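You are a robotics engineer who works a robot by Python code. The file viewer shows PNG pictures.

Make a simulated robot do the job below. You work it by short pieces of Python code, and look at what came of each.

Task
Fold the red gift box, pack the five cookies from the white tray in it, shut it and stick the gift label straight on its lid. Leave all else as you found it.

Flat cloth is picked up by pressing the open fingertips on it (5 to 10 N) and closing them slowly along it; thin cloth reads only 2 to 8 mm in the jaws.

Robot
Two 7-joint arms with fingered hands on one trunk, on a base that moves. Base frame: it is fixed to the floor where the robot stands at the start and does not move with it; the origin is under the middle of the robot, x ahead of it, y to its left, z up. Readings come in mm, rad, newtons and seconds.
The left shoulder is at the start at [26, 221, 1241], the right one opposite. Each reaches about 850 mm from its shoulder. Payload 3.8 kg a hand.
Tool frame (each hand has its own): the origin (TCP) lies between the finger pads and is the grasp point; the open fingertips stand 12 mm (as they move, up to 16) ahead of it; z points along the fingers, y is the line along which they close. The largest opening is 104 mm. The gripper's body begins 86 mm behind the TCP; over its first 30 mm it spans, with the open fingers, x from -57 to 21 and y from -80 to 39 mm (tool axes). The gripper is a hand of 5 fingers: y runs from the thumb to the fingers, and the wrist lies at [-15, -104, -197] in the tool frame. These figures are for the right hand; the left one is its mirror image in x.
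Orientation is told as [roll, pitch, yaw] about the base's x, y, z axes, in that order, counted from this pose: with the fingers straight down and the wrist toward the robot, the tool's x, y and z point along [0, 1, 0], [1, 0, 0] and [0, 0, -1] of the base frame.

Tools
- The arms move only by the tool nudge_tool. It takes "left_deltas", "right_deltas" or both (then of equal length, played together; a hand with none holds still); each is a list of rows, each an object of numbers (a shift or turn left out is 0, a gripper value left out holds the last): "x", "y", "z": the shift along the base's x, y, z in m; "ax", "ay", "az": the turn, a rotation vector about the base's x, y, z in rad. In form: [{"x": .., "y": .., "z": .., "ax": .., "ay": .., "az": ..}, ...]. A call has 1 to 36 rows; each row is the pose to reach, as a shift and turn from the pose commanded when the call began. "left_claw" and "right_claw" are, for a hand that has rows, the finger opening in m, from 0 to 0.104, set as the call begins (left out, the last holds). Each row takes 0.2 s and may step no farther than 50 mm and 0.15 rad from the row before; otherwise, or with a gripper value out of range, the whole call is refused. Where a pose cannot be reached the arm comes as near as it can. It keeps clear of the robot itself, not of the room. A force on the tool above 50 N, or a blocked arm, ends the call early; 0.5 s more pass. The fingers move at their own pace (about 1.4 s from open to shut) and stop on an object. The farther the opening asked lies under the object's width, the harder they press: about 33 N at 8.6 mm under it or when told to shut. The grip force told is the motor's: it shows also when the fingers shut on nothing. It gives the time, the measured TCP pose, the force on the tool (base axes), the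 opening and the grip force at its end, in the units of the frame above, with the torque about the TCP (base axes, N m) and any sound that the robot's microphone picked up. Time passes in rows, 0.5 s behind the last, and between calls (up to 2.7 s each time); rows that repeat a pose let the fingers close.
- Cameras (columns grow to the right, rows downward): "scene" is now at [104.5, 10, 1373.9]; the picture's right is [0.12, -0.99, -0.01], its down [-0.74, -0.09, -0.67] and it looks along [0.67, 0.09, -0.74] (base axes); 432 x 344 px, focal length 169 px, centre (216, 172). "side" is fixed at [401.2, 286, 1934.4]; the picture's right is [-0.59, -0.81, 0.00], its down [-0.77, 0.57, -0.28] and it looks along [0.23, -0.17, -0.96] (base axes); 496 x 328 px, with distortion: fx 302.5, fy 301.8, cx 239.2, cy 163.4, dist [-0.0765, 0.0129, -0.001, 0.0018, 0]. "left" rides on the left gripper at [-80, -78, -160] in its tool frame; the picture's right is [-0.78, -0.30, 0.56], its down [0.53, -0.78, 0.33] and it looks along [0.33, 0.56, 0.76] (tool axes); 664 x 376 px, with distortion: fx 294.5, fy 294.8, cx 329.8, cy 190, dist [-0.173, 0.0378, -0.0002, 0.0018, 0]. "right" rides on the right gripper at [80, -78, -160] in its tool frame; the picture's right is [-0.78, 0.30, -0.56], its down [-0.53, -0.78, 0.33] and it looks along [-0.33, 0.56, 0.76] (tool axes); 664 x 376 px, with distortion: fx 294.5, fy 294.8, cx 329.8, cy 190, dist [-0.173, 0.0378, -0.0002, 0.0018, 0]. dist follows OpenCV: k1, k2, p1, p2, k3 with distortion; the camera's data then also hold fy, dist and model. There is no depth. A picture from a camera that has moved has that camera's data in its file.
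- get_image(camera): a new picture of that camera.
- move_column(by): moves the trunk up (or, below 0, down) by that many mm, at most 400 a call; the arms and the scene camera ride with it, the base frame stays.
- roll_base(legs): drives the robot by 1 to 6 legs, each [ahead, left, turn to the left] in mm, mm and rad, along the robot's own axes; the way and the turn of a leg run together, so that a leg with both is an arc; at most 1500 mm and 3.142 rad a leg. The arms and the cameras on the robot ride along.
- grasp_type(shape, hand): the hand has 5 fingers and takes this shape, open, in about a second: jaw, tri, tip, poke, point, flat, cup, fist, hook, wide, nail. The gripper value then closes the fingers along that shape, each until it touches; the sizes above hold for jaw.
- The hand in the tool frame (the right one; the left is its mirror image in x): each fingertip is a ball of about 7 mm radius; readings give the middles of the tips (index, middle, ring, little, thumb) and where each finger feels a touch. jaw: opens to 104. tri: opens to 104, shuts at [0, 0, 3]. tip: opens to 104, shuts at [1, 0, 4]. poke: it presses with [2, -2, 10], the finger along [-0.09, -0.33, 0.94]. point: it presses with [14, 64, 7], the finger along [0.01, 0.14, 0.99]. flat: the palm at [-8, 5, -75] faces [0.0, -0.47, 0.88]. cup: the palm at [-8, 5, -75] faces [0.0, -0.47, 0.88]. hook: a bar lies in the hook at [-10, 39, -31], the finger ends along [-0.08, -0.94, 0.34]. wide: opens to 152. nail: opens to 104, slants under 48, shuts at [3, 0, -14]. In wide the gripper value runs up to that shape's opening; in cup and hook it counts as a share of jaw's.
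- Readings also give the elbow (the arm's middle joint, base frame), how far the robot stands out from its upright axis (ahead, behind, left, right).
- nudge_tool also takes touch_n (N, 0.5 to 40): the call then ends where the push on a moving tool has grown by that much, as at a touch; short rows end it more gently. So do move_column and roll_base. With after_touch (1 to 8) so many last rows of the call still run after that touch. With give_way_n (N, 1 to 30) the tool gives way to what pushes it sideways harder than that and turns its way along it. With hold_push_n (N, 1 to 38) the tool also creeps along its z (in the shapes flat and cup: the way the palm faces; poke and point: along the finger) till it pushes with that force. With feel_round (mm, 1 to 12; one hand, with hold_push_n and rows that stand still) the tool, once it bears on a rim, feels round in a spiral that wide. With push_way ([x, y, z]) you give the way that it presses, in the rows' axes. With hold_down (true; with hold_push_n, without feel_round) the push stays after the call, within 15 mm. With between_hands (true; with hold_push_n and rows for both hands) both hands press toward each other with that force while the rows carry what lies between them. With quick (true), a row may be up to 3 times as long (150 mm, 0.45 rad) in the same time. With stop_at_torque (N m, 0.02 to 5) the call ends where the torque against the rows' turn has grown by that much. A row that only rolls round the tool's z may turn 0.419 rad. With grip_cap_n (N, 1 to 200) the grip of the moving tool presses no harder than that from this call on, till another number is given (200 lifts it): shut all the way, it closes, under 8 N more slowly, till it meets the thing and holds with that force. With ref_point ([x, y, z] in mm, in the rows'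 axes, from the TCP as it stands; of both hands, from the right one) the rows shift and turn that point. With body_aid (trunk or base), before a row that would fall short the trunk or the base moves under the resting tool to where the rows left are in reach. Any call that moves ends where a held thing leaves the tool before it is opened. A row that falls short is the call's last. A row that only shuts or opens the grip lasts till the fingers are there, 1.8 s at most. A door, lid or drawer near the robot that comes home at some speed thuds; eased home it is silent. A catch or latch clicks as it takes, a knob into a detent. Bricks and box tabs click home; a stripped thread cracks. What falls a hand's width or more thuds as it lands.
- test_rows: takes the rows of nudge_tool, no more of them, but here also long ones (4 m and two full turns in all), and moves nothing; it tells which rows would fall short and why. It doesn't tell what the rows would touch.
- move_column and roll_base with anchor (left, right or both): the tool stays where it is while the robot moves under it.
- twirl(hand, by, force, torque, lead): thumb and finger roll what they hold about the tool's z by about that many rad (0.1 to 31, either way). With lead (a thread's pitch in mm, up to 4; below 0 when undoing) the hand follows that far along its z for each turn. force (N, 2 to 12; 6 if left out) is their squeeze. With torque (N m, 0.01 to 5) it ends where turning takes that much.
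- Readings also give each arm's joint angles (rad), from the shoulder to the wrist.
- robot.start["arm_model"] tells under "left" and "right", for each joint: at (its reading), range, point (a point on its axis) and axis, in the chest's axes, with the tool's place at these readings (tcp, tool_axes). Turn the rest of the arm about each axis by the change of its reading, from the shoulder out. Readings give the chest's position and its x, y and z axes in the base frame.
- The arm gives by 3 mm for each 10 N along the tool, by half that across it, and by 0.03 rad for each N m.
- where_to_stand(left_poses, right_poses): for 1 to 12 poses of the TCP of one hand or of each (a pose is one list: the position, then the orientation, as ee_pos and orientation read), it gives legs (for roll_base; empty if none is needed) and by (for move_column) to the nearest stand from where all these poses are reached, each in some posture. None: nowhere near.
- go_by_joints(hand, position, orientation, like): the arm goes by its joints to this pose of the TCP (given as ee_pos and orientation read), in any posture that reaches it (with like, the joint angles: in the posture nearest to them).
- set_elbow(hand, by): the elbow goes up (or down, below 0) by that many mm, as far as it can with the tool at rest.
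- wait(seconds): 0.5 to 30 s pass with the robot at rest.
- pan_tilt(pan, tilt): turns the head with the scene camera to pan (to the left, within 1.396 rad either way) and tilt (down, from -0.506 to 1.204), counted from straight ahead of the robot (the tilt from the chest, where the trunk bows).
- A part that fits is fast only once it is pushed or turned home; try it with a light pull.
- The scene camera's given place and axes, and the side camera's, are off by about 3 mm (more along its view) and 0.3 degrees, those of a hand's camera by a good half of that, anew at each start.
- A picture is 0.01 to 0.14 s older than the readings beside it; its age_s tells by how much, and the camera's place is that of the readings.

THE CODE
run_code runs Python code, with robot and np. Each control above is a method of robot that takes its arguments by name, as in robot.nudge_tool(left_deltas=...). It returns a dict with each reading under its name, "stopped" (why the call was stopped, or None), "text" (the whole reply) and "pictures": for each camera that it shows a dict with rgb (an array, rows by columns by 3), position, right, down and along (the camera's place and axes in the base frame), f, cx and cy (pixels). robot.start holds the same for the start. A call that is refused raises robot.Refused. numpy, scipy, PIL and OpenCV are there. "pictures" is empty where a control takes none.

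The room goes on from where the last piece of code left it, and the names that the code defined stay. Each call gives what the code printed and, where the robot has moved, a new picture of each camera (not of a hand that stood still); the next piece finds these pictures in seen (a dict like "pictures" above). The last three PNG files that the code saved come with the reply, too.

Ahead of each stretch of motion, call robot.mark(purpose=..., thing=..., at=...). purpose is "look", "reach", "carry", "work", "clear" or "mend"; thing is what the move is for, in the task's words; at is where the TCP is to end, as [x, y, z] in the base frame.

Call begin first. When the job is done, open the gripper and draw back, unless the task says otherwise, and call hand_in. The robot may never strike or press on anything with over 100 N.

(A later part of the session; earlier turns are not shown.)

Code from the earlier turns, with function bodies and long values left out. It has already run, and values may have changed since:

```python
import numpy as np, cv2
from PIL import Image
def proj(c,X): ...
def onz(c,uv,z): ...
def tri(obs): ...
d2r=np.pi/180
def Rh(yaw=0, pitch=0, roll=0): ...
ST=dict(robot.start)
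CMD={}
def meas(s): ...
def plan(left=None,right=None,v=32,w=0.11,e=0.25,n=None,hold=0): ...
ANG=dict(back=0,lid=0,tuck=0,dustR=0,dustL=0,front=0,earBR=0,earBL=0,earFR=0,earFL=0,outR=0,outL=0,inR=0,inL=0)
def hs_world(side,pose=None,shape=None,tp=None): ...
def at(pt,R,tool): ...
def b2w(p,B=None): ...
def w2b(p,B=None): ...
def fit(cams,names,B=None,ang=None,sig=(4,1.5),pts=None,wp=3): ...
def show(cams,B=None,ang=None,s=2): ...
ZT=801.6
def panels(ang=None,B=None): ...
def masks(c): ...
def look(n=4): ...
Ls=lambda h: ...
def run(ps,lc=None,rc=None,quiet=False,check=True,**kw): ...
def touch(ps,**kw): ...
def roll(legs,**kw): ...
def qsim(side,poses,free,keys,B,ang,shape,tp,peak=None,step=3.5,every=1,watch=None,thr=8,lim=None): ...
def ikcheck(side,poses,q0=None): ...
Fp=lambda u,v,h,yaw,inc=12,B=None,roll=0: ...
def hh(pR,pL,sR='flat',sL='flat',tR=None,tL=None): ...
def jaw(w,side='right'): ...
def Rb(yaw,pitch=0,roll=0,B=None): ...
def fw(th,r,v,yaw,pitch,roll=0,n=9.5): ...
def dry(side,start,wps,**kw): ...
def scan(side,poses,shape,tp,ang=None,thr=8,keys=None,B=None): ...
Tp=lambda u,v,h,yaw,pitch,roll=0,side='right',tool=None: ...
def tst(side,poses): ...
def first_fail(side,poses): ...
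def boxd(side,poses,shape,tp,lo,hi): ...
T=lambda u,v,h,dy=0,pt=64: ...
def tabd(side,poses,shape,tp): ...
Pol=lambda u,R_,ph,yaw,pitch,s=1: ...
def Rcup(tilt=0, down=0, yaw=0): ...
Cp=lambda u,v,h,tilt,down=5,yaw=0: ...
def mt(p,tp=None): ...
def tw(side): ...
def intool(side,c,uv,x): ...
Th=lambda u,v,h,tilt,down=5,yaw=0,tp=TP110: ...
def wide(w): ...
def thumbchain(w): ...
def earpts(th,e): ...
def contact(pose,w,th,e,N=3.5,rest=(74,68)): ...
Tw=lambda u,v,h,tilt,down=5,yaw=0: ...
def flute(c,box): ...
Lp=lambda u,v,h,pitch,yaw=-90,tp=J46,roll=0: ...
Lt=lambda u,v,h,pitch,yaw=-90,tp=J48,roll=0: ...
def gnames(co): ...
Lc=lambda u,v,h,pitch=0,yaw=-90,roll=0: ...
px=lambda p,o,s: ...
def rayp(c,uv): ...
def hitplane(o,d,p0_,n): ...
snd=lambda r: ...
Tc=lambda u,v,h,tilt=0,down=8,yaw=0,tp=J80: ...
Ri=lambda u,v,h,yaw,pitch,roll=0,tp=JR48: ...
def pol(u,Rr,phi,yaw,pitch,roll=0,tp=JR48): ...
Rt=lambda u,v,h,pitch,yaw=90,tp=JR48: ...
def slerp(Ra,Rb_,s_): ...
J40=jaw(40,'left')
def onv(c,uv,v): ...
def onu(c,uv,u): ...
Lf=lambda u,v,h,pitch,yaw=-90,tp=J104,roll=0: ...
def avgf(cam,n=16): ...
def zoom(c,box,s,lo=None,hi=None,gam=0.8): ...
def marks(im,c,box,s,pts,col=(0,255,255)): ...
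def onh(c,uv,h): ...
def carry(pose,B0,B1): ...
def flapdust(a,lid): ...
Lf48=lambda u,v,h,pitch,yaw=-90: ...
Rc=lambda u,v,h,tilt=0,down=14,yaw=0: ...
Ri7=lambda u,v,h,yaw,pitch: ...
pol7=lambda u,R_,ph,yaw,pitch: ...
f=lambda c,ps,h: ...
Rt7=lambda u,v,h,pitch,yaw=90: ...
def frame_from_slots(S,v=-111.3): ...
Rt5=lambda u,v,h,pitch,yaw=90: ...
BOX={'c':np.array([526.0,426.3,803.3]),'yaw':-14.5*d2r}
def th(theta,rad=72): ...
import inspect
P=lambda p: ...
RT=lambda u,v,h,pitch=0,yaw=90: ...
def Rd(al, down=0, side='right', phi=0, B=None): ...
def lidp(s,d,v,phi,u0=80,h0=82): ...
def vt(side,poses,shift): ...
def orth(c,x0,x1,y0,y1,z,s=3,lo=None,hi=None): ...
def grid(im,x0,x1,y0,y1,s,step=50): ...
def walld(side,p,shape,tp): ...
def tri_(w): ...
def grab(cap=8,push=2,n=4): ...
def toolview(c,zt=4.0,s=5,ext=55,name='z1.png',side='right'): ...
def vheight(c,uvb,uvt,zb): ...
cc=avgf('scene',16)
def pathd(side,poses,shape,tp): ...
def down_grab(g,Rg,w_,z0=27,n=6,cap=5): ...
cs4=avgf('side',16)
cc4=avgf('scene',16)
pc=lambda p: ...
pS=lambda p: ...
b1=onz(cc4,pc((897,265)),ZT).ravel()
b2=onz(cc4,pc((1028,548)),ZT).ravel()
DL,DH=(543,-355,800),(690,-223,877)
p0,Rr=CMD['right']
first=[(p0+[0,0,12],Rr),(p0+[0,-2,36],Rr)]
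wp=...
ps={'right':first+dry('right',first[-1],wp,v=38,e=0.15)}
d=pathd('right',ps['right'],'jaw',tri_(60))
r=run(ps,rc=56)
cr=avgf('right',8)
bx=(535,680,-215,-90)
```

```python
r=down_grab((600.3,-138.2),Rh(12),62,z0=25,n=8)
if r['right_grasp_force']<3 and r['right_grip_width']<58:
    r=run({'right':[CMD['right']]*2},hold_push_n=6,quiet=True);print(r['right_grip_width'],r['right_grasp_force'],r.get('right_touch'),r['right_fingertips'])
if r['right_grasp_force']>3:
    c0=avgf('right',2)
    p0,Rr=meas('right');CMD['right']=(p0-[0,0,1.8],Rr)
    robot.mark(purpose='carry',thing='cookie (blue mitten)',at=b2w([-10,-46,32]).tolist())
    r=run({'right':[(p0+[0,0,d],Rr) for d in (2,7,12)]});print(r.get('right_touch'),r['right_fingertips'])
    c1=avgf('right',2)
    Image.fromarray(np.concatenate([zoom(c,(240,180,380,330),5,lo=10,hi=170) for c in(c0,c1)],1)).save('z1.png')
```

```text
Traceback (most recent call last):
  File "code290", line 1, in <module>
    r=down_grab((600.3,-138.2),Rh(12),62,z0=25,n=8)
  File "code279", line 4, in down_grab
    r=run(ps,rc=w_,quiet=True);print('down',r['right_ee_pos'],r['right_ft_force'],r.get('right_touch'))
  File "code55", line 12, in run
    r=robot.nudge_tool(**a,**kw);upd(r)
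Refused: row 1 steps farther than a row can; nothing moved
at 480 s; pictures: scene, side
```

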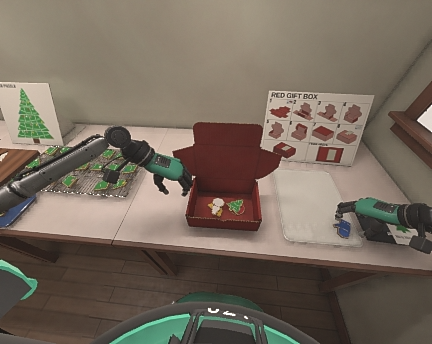

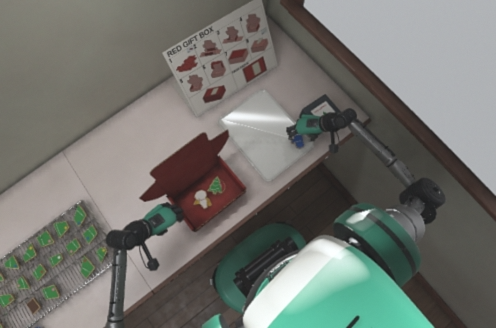

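```python
g=np.array([600.3,-138.2,815.]);Rg=Rh(12)
ps={'right':[(np.array([599.3,-145.5,847.]),Rh(34.5)),(np.array([599.7,-142.5,843.]),Rh(26.5)),(np.array([600,-140,838.]),Rh(18.5)),(g+[0,0,17],Rh(13)),(g+[0,0,10],Rg),(g+[0,0,4],Rg),(g+[0,0,2],Rg)]}
r=run(ps,rc=62,quiet=True);print('down',r['right_ee_pos'],r['right_ft_force'],r.get('right_touch'))
assert r['right_ft_force'][2]<5
r=run({'right':[CMD['right']]*3},hold_push_n=6,quiet=True);print('press',r['right_ee_pos'],r['right_ft_force'],r.get('right_touch'))
assert r['right_ee_pos'][2]<817.3
r=grab(cap=5,push=6,n=8);print(r['right_fingertips'])
if r['right_grasp_force']<3:
    r=run({'right':[CMD['right']]*2},hold_push_n=6,quiet=True);print(r['right_grip_width'],r['right_grasp_force'],r.get('right_touch'),r['right_fingertips'])
if r['right_grasp_force']>3:
    c0=avgf('right',2)
    p0,Rr=meas('right');CMD['right']=(p0-[0,0,1.8],Rr)
    robot.mark(purpose='carry',thing='cookie (blue mitten)',at=b2w([-10,-46,32]).tolist())
    r=run({'right':[(p0+[0,0,d],Rr) for d in (2,7,12)]});print(r.get('right_touch'),r['right_fingertips'])
    c1=avgf('right',2)
    Image.fromarray(np.concatenate([zoom(c,(240,180,380,330),5,lo=10,hi=170) for c in(c0,c1)],1)).save('z1.png')
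```

```text
down [604.1, -139.8, 817.6] [0.4, 0.0, -0.3] None
press [602.9, -138.8, 815.9] [0.6, -0.9, 7.9] [None, [-11.7, 37.6, 12.4], None, None, [3.7, -42.5, 11.7]]
grab: t 484.5 z [602.8, -138.6, 816.0] w 47.5 g 5.4 F [0.6, -0.5, 6.8] [[10.4, 25.7, 5.7], [-10.8, 24.8, 4.9], None, None, [0.6, -32.6, 7.0]] []
[[8.6, 29.2, 4.1], [-9.2, 28.8, 3.9], [-25.3, -5.7, -63.0], [-36.3, -7.5, -68.0], [0.0, -32.7, 3.2]]
t 485.6 stopped: None
  right pos [ 601.4 -140.5  826.2] rpy [0.004, 0.001, 0.212] F [-0.6, -0.8, 0.9] M [0.0, -0.01, 0.03] w 47.2 g 4.9 cmd-meas [1.4 1.9 1.8]
   | right_touch: [[8.5, 24.3, 3.9], [-10.7, 24.7, 4.9], -, -, [-2.4, -28.1, 2.2]]
   | right joints allow a turn about the tool's z of: [4.189, -3.142]
   | stops so far: 1, the hardest at 52 N
[[8.5, 24.3, 3.9], [-10.7, 24.7, 4.9], None, None, [-2.4, -28.1, 2.2]] [[8.7, 30.4, 4.0], [-9.2, 28.8, 3.9], [-24.7, -4.7, -63.9], [-36.6, -7.1, -68.7], [0.0, -32.7, 3.2]]
at 486 s; pictures: scene, right, side, z1.png
```

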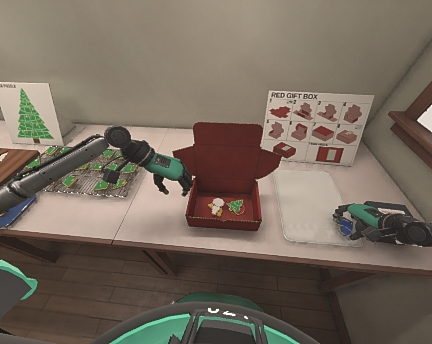

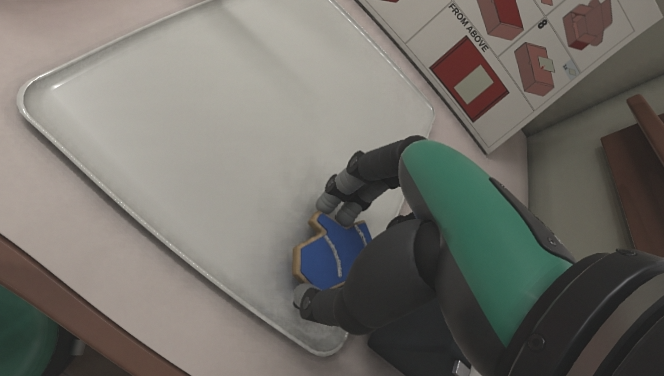

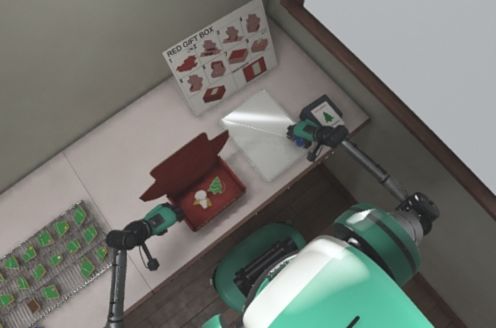

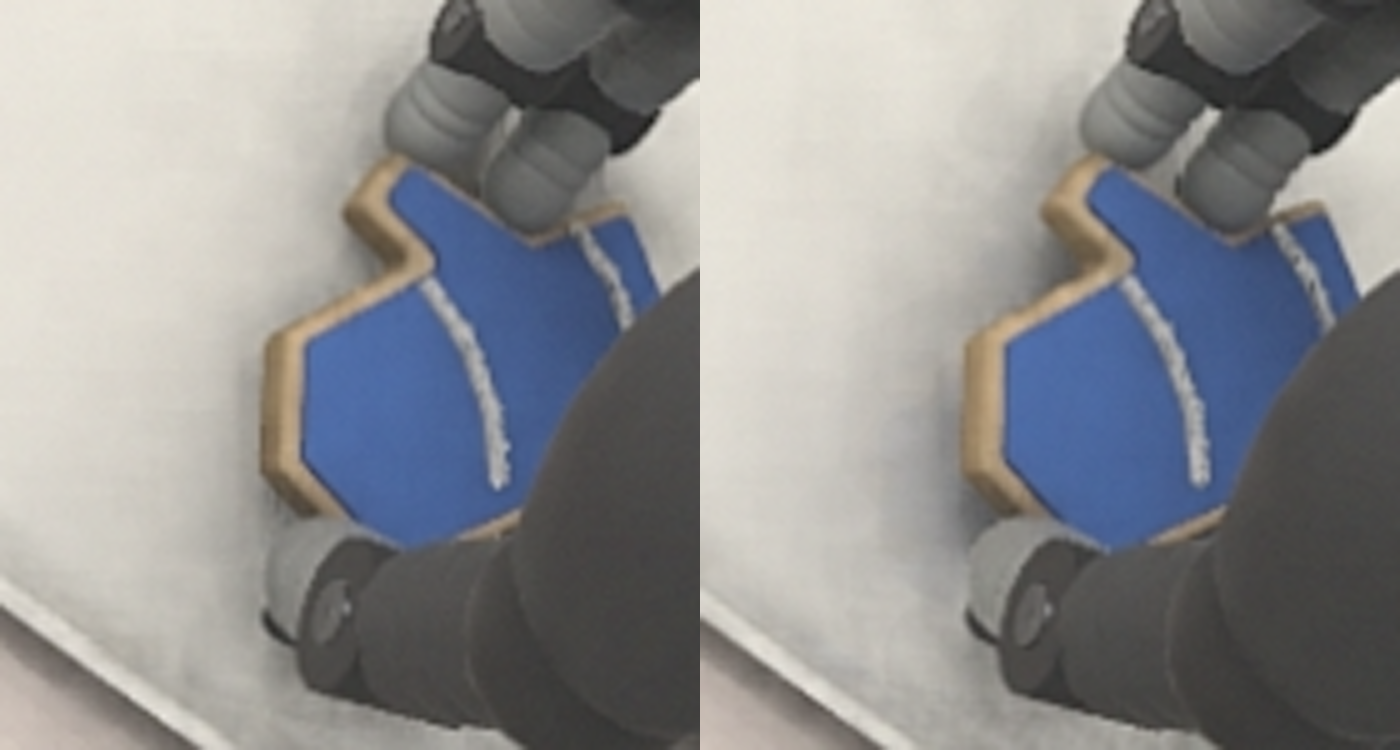

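```python
CMD['right']=meas('right')
p0,Rr=CMD['right']
yw=80
wp=[(p0+[0,5,28],Rr),(np.array([605,-70,897.]),Rh(32)),(np.array([615,50,926.]),Rh(58)),(b2w([-10,-110,126]),Rb(73)),(b2w([-9,-54,112]),Rb(yw)),(b2w([-9,-45,70]),Rb(yw)),(b2w([-9,-45,36]),Rb(yw))]
ps=plan(right=wp,v=32,e=0.2)
ps['right']+=[(b2w([-9,-45,32]),Rb(yw))]
d=pathd('right',ps['right'],'jaw',tri_(52));print(len(ps['right']),d,walld('right',ps['right'][-1],'jaw',tri_(62)),boxd('right',ps['right'],'jaw',tri_(52),DL,DH))
assert min(d.values())>5
robot.mark(purpose='carry',thing='cookie (blue mitten)',at=ps['right'][-1][0].tolist())
r=run(ps);print(r.get('right_touch'),w2b(meas('right')[0]))
```

```text
19 {'R': 15, 'L': 90, 'F': 44, 'B': 28, 'lid': 24} {'R': 12, 'L': 88, 'F': 44, 'B': 28, 'lid': 24} 38
t 489.7 stopped: None
  right pos [630.8 219.8 836.1] rpy [-0.001, 0.006, 1.442] F [0.1, 0.5, -0.8] M [0.02, -0.02, 0.0] w 46.8 g 4.9 cmd-meas [-1.54 -2.19 -0.8 ]
   | right_touch: [[8.4, 23.4, 4.0], [-9.3, 23.8, 4.1], -, -, [-1.9, -26.8, 2.7]]
   | right joints allow a turn about the tool's z of: [2.269, -2.618]
   | stops so far: 1, the hardest at 52 N
[[8.4, 23.4, 4.0], [-9.3, 23.8, 4.1], None, None, [-1.9, -26.8, 2.7]] [ -7.36 -42.88  32.8 ]
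at 490 s; pictures: scene, right, side
```

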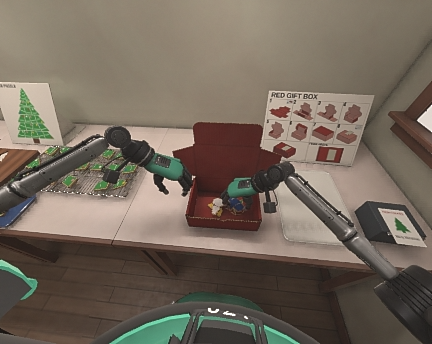

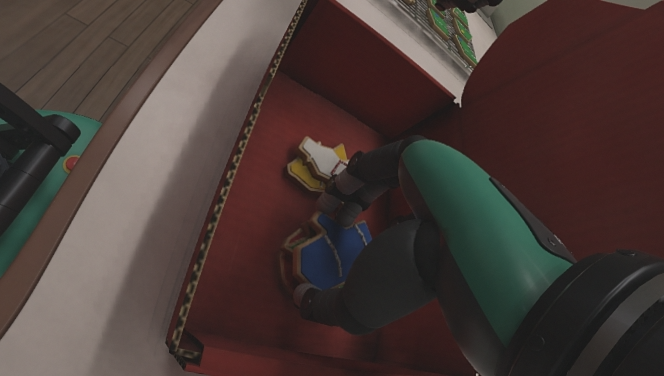

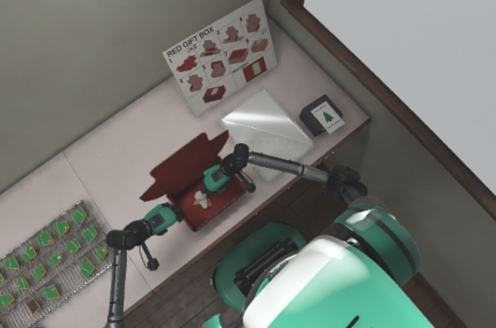

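```python
robot.mark(purpose='clear',thing='cookie (blue mitten)',at=b2w([-9,-45,110]).tolist())
p0,Rr=CMD['right']
r=run({'right':[(p0-[0,0,2],Rr)]},quiet=True)
r=run({'right':[CMD['right']]},rc=62,grip_cap_n=8,quiet=True);print(r['right_ee_pos'],r['right_grip_width'],r['right_grasp_force'],r.get('right_touch'),snd(r))
Image.fromarray(zoom(cr,(400,0,664,260),5,lo=15,hi=150)).save('z1.png')
pl=panels({**ANG,'dustR':0,'dustL':0,'lid':0,'back':90})
for k in ['lid','tuck','dustR','dustL','front','back']:
    print(k,w2b(pl[k]).round(1).tolist())
```

```text
[630.5, 218.0, 834.7] 62.2 0.0 None []
lid [[77.7, -108.0, 84.0], [77.7, -108.0, 235.0], [77.7, 108.0, 235.0], [77.7, 108.0, 84.0]]
tuck [[77.7, -102.5, 235.0], [77.7, -102.5, 294.0], [77.7, -97.0, 307.0], [77.7, -84.0, 313.0], [77.7, 84.0, 313.0], [77.7, 97.0, 307.0], [77.7, 102.5, 294.0], [77.7, 102.5, 235.0]]
dustR [[77.7, -107.5, 86.0], [77.7, -119.5, 88.0], [77.7, -134.5, 95.0], [77.7, -150.5, 109.0], [77.7, -167.5, 129.0], [77.7, -181.0, 151.0], [77.7, -181.0, 202.0], [77.7, -107.5, 228.0]]
dustL [[77.7, 107.5, 86.0], [77.7, 119.5, 88.0], [77.7, 134.5, 95.0], [77.7, 150.5, 109.0], [77.7, 167.5, 129.0], [77.7, 181.0, 151.0], [77.7, 181.0, 202.0], [77.7, 107.5, 228.0]]
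front [[-77.7, 114.5, 0.0], [-82.8, 114.5, 83.8], [-82.8, -114.5, 83.8], [-77.7, -114.5, 0.0]]
back [[77.7, -114.5, 0.0], [77.7, -114.5, 84.0], [77.7, 114.5, 84.0], [77.7, 114.5, 0.0]]
at 492 s; pictures: scene, right, side, z1.png
```

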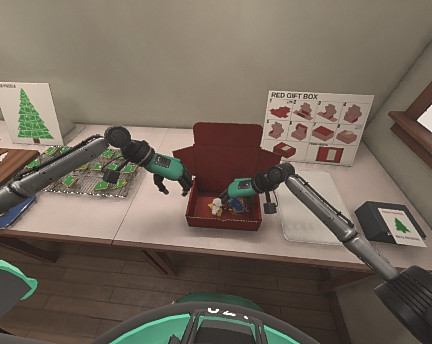

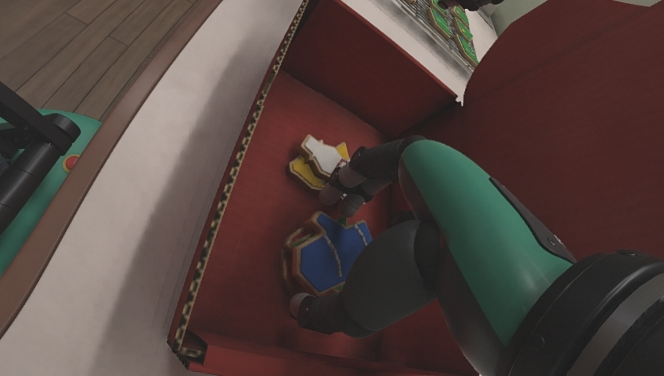

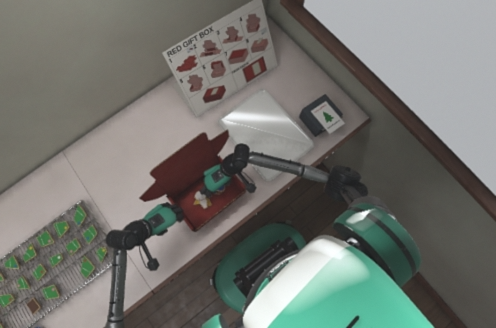

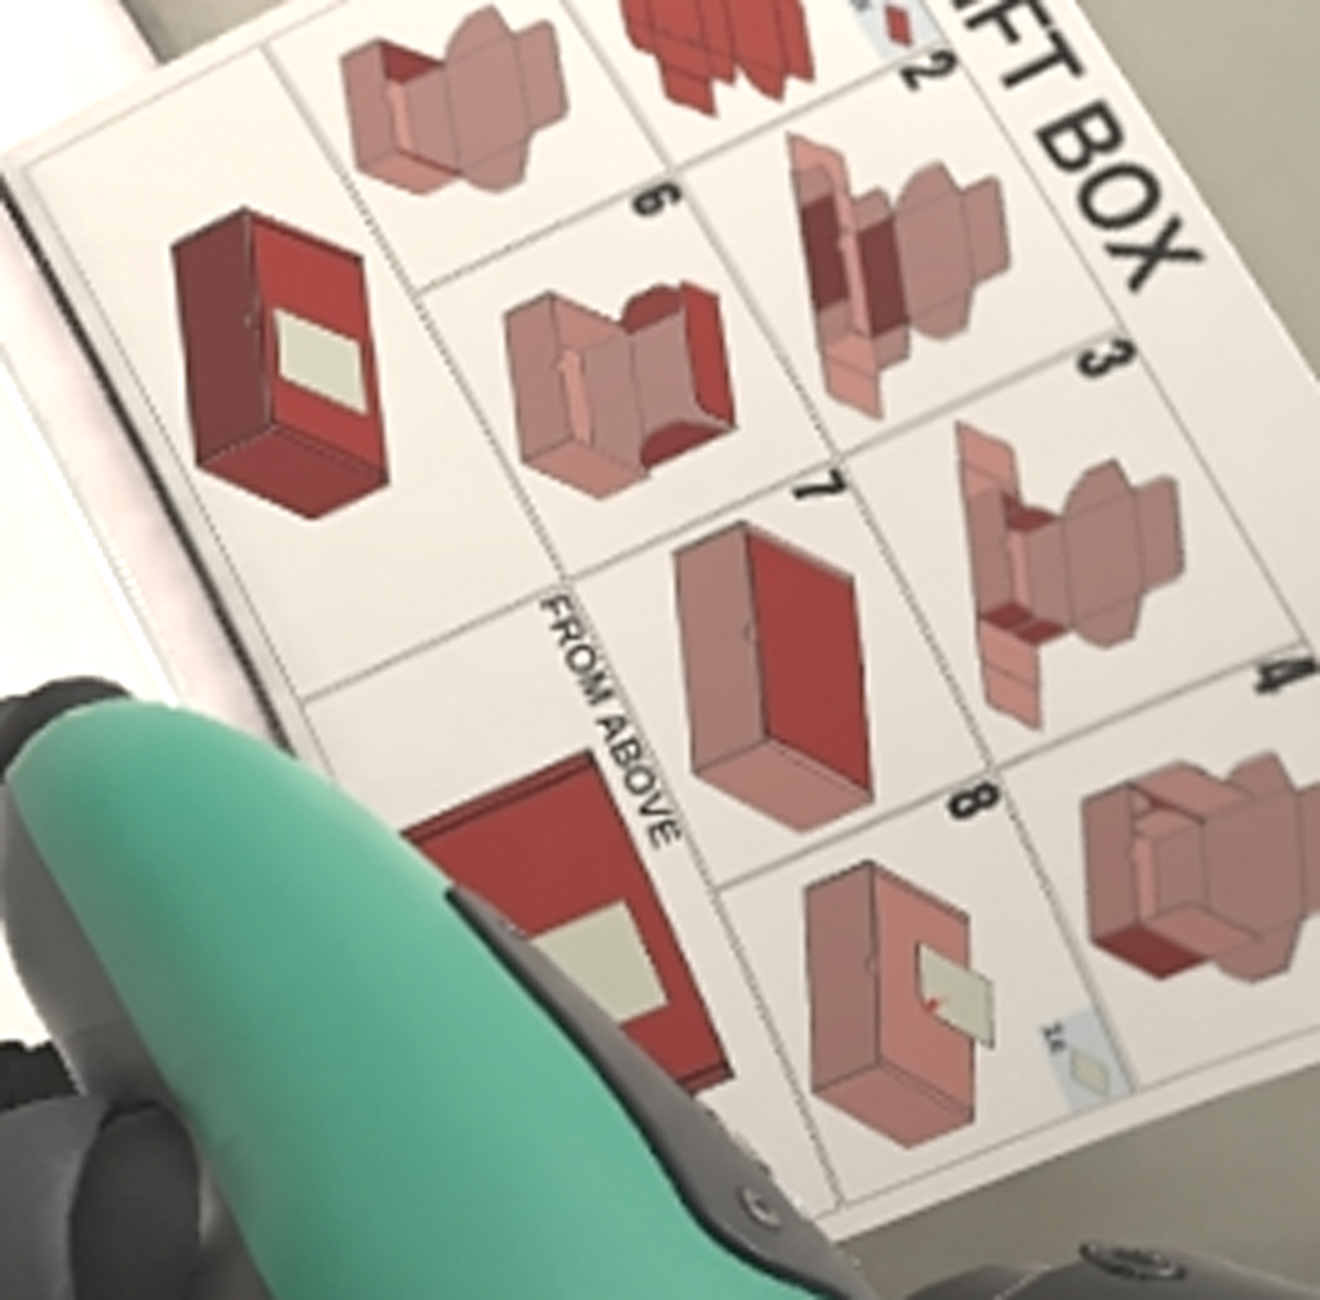

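```python
C=look(6)
B,a=fit([C['side'],C['scene'],C['left'],C['right']],['x','y','yaw','lid','back','dustR','dustL','tuck'])
BOX.update(B);ANG.update(a)
HU,HH=79.5,84.
def Kp(phi): f=phi*d2r;return np.array([HU-151*np.sin(f),HH+151*np.cos(f)])
def Tp(phi,gam,r_): s_=(phi+gam)*d2r;return Kp(phi)+r_*np.array([-np.sin(s_),np.cos(s_)])
def Tpose(phi,gam,lead,r_=63,v=-40):
    P=Tp(phi,gam,r_);return at(b2w([P[0],v,P[1]]),Rb(0,phi+gam+lead),[0,0,3.7])
phi0=a['back']-90+a['lid'];print('phi0',phi0,w2b(panels()['tuck'])[3])
for s_ in('left','right'): CMD[s_]=meas(s_)
p0,Rr=CMD['right']
P0=Tp(phi0,0,63)
wR=[(p0+[0,0,40],Rr),(b2w([-12,-50,125]),Rb(74,2)),(b2w([-5,-55,225]),Rb(40,8)),(b2w([35,-45,318]),Rb(10,12)),(b2w([P0[0]-8,-40,336]),Rb(0,10))]
wL=[Lc(-30,135,132,0,-88),Lc(-30,114,118,0,-90),Lc(-30,113.5,64,0,-90)]
ps=plan(left=wL,right=wR,v=32)
print(len(ps['right']),tst('right',ps['right']),tst('left',ps['left']))
def lidd(side,poses,shape,tp,phi):
    m=1e9
    for p in poses:
        X,rr=hs_world(side,p,shape,tp);X=w2b(X);f=phi*d2r
        s_=-(X[:,0]-HU)*np.sin(f)+(X[:,2]-HH)*np.cos(f);n_=-(X[:,0]-HU)*np.cos(f)-(X[:,2]-HH)*np.sin(f)
        Y=np.c_[s_,X[:,1],n_]
        for lo,hi in[((0,-108,-1.4),(229,108,1.4)),((20,-181,-1.4),(140,181,1.4))]:
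            m=min(m,(np.linalg.norm(np.maximum(0,np.maximum(np.array(lo)-Y,Y-np.array(hi))),axis=1)-rr).min())
    return round(float(m))
print([lidd('right',[p],'jaw',tri_(44),phi0) for p in ps['right']])
print([hh(p,q,'jaw','jaw',tri_(44),J40)[0] for p,q in zip(ps['right'],ps['left'])])
TS=[(phi0,0,10),(-7,12,20),(-10,30,18),(-12,55,8),(-14,80,-4),(-15,105,-15),(-15,126,-25)]
tp_=[Tpose(*t) for t in TS]
print(tst('right',ps['right']+tp_))
for p in tp_: print(w2b(p[0]).round(),walld('right',p,'jaw',tri_(3))['F'],hh(p,wL[-1],'jaw','jaw',tri_(3),jaw(10,'left'))[0])
```

```text
{'x': 642.6, 'y': 262.3, 'yaw': 3.3, 'lid': -12.7, 'back': 96.7, 'dustR': -8.7, 'dustL': -4.7, 'tuck': -3.6}
phi0 -6.0498779238367675 [ 96.97 -84.   310.48]
18 ok ok
[31, 33, 35, 37, 40, 43, 46, 48, 50, 48, 44, 39, 36, 33, 26, 14, 16, 24]
[105, 94, 79, 69, 66, 69, 73, 79, 90, 106, 121, 139, 159, 179, 191, 200, 208, 214]
ok
[102. -40. 300.] 265 198
[ 91. -40. 300.] 257 169
[ 82. -40. 295.] 244 153
[ 65. -40. 280.] 203 125
[ 55. -40. 258.] 150 106
[ 52. -40. 231.] 83 75
[ 56. -40. 208.] 25 49
at 492 s; pictures: scene, side
```

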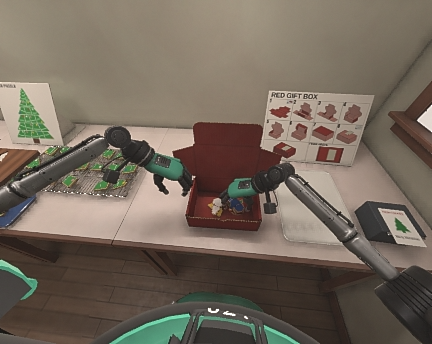

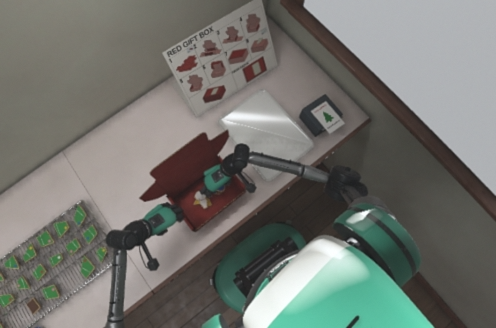

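```python
BOX['c'][:2]=[636.2,263.0];BOX['yaw']=2.6*d2r;ANG.update(back=89,lid=-3.7,dustR=-5,dustL=0,tuck=0)
B,a=fit([C['side'],C['scene'],C['left'],C['right']],['x','y','yaw','lid'])
B2,a2=fit([C['side'],C['scene'],C['left'],C['right']],['dustR','dustL','tuck','lid'],B=B,ang=a)
show(C,B,a)
```

```text
{'x': 641.9, 'y': 262.6, 'yaw': 3.6, 'lid': -2.2}
{'dustR': -2.0, 'dustL': 0.4, 'tuck': -3.1, 'lid': -2.0}
at 492 s; pictures: left_o.png, right_o.png, fixed_o.png
```

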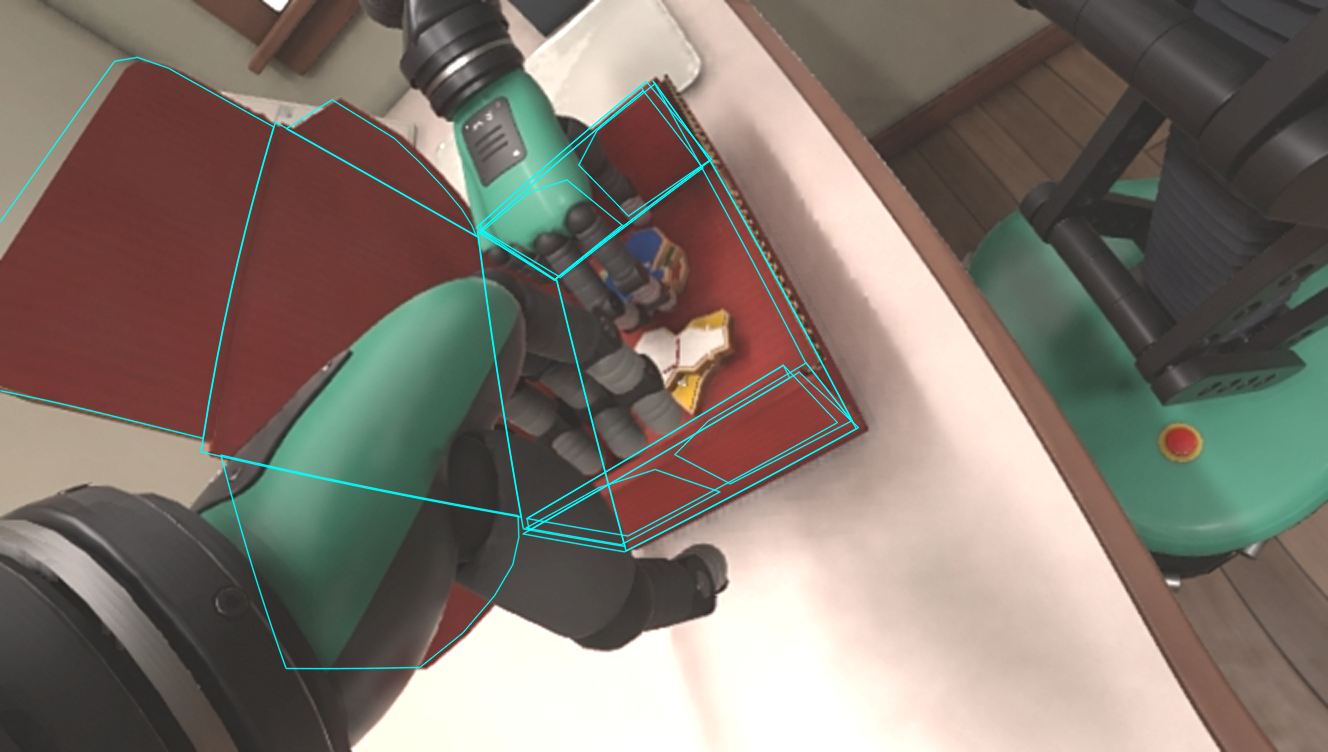

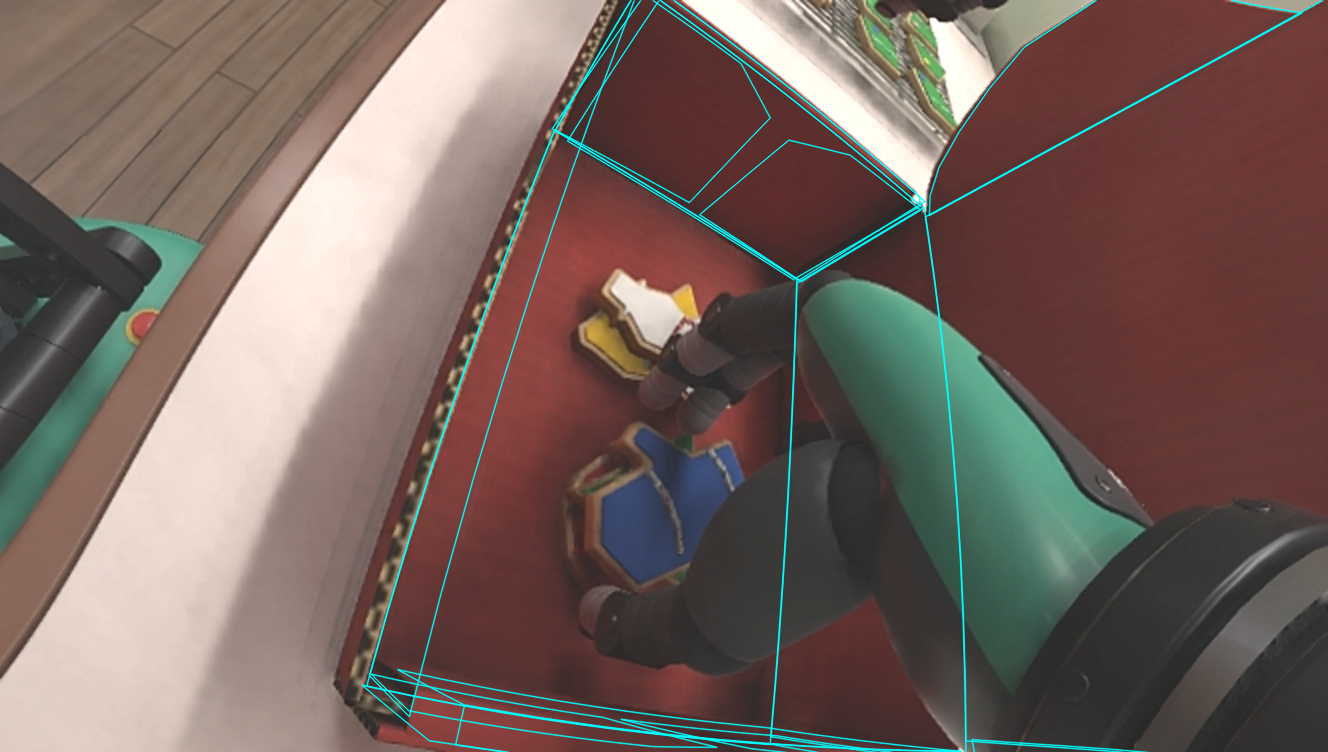

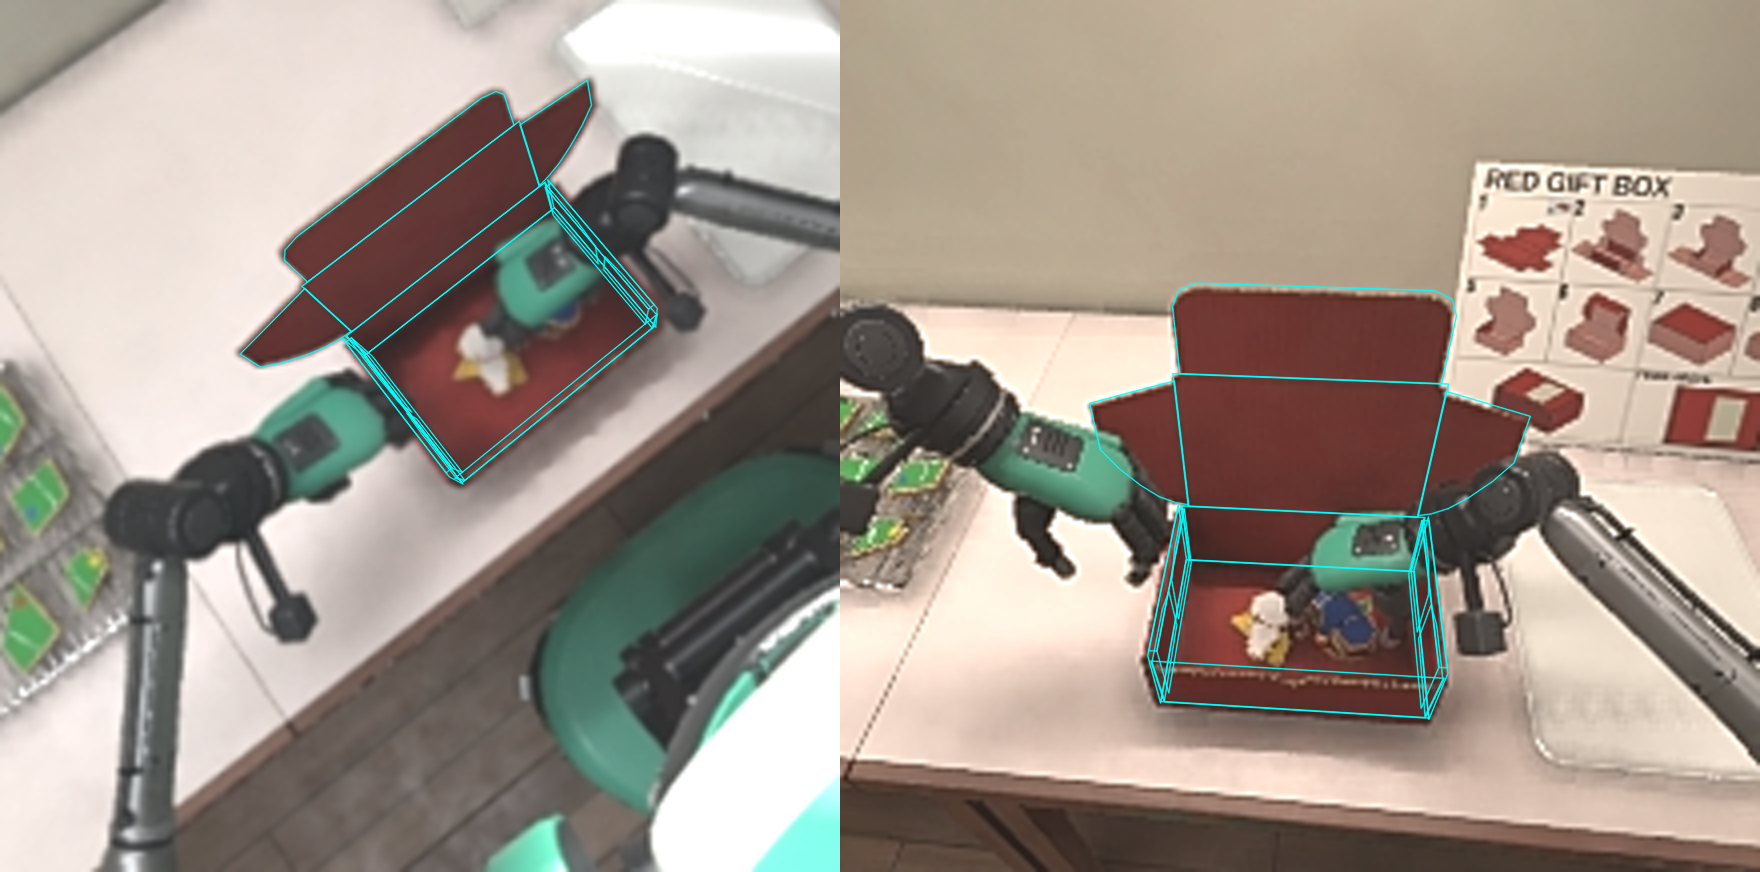

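```python
masks0=masks if 'masks0' not in globals() else masks0
def masks(c):
    red,kn=masks0(c);kn=kn.copy().astype(np.float32)
    P=b2w([[u,v,h] for u in(-45,62) for v in(-88,68) for h in(0,32)])
    if ((P-c['position'])@np.array(c['along'])).min()>30:
        uv=proj(c,P)
        if np.abs(uv).max()<3000: cv2.fillConvexPoly(kn,cv2.convexHull(uv.astype(np.int32)),0)
    return red,kn
B,a=fit([C['side'],C['scene'],C['left'],C['right']],['x','y','yaw','lid'])
BOX['c'][:2]=[636.6,263.0];BOX['yaw']=2.7*d2r;phi0=-4.5
P0=Tp(phi0,0,63)
p0,Rr=CMD['right']
wR=[(p0+[0,0,40],Rr),(b2w([-12,-50,125]),Rb(74,2)),(b2w([-5,-55,225]),Rb(40,8)),(b2w([35,-45,320]),Rb(10,12)),(b2w([P0[0]-6,-40,334]),Rb(0,10))]
wL=[Lc(-30,135,132,0,-88),Lc(-30,114,118,0,-90),Lc(-30,113.5,64,0,-90)]
ps=plan(left=wL,right=wR,v=32)
print([lidd('right',[p],'jaw',tri_(62),phi0) for p in ps['right']][-6:])
robot.mark(purpose='reach',thing='lid flap of the red gift box',at=Tpose(phi0,0,10)[0].tolist())
r=run(ps)
C=look(6)
B,a=fit([C['side'],C['scene'],C['left'],C['right']],['x','y','yaw','lid'])
show({k:C[k] for k in('left','right')},B,a)
print(np.round([w2b(meas('left')[0]+meas('left')[1]@np.array(t),B) for t in ST['left_fingertips']],1))
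```

```text
{'x': 641.8, 'y': 262.6, 'yaw': 3.6, 'lid': -2.2}
[28, 23, 16, 12, 20, 31]
t 496.3 stopped: None
  left pos [601.2 375.3 867.2] rpy [0.003, 0.002, -1.522] F [-0.5, 0.9, 0.0] M [-0.02, -0.02, 0.02] w 41.6 g 0.1 cmd-meas [ 0.09 -0.34  0.1 ]
  right pos [ 728.   229.1 1138. ] rpy [-0.001, -0.182, 0.048] F [-0.1, -0.2, 0.1] M [0.03, 0.04, 0.02] w 62.3 g 0.1 cmd-meas [ 0.67 -1.8  -0.7 ]
   | left joints allow a turn about the tool's z of: [2.618, -2.967]
   | right joints allow a turn about the tool's z of: [0.349, -2.967]
   | stops so far: 1, the hardest at 52 N
{'x': 636.1, 'y': 265.1, 'yaw': 2.9, 'lid': -2.2}
[[-35.6  85.6  59.9]
 [-19.2  84.9  59.6]
 [ -2.5  83.8  63.1]
 [ 12.5  83.1  76.3]
 [-29.2 139.9  60.6]]
at 496 s; pictures: scene, right, left, side, left_o.png, right_o.png
```

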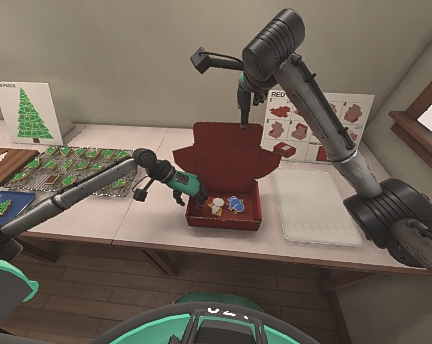

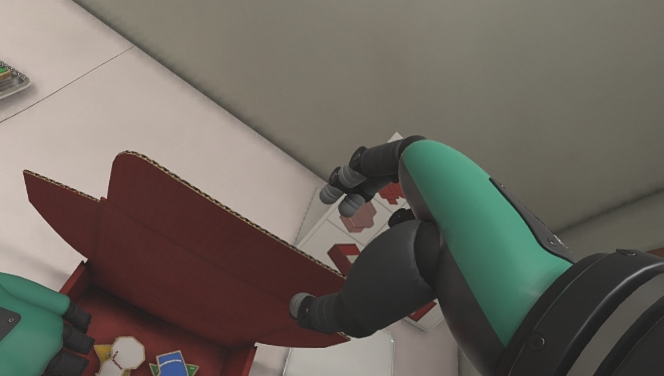

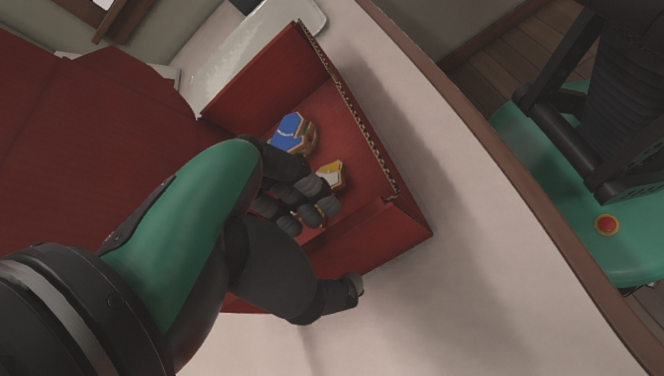

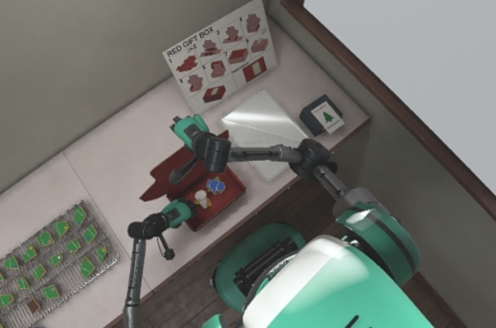

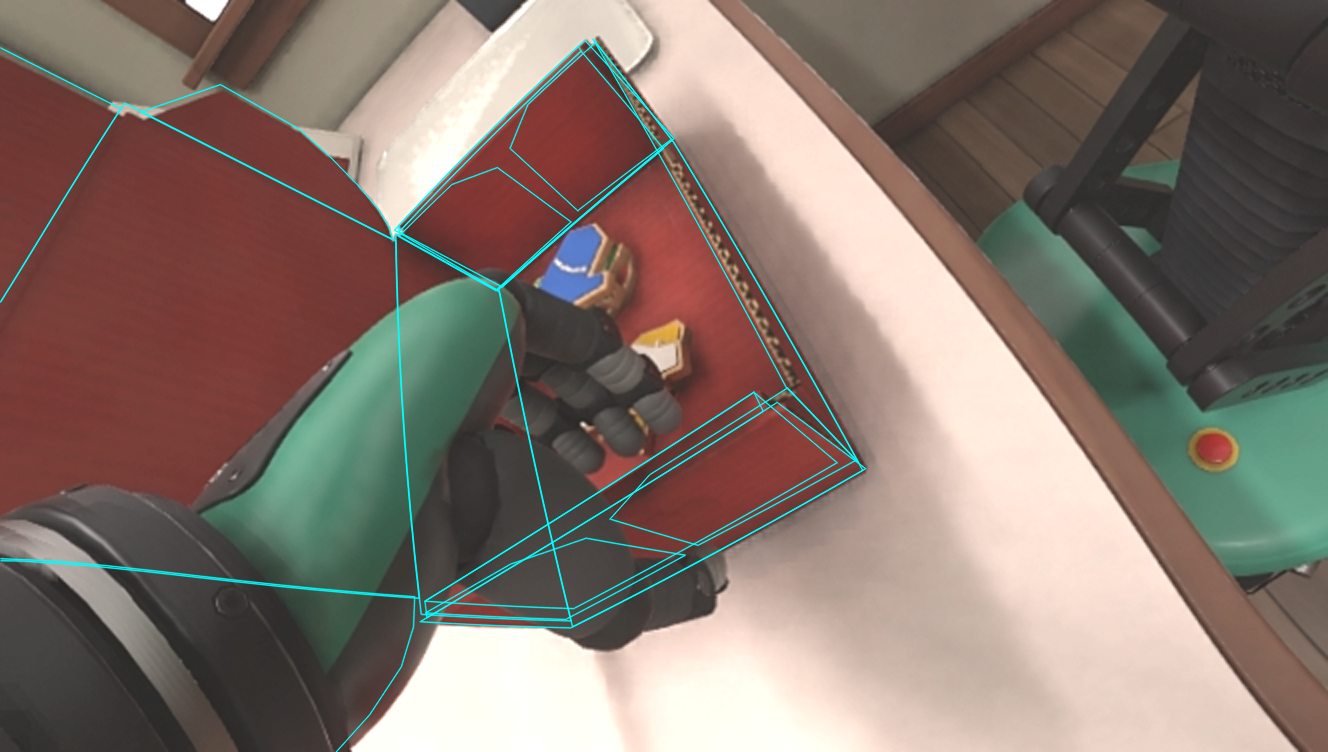

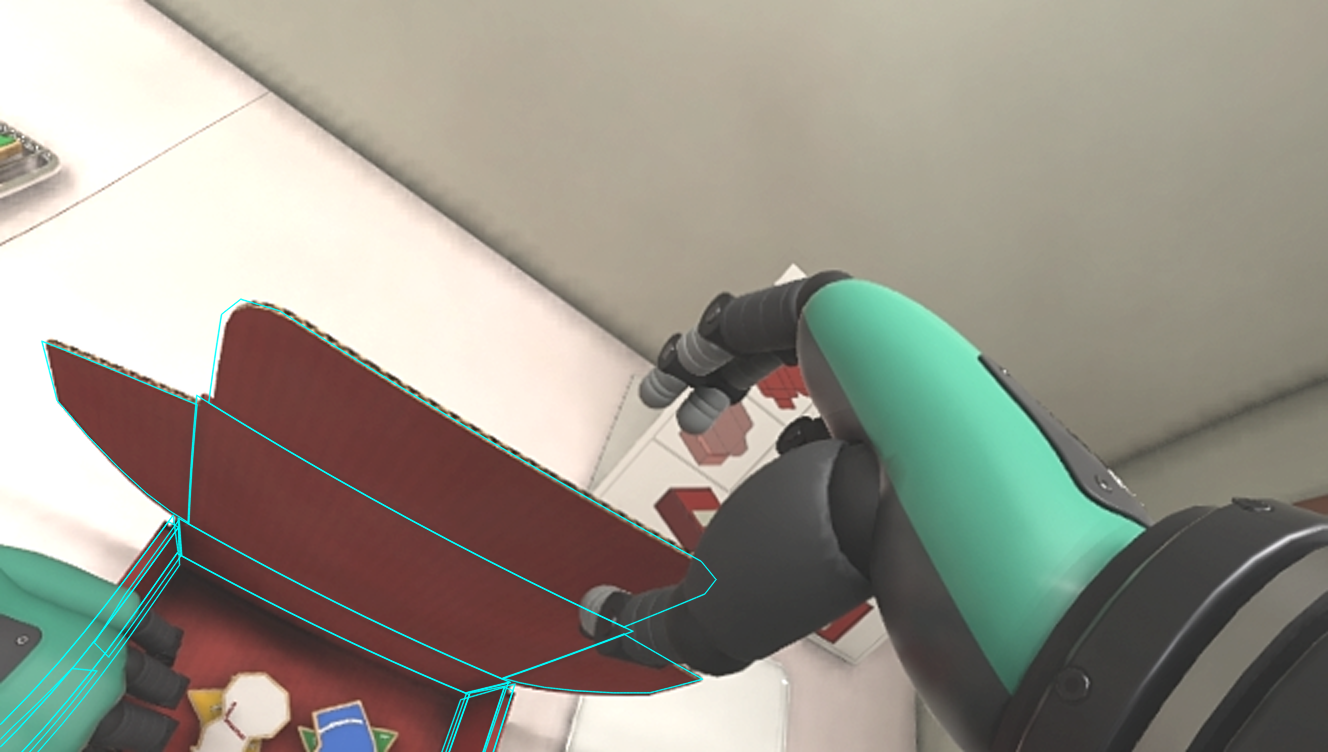

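```python
BOX.update(B)
cc=avgf('scene',16);cr=avgf('right',6);cl=avgf('left',6)
Image.fromarray(zoom(cc,(165,110,295,190),10,lo=20,hi=170)).save('z1.png')
Image.fromarray(zoom(cr,(0,130,380,376),4,lo=15,hi=110)).save('z2.png')
Image.fromarray(zoom(cl,(0,0,240,200),5,lo=15,hi=100)).save('z3.png')
```

```text
at 496 s; pictures: z1.png, z2.png, z3.png
```

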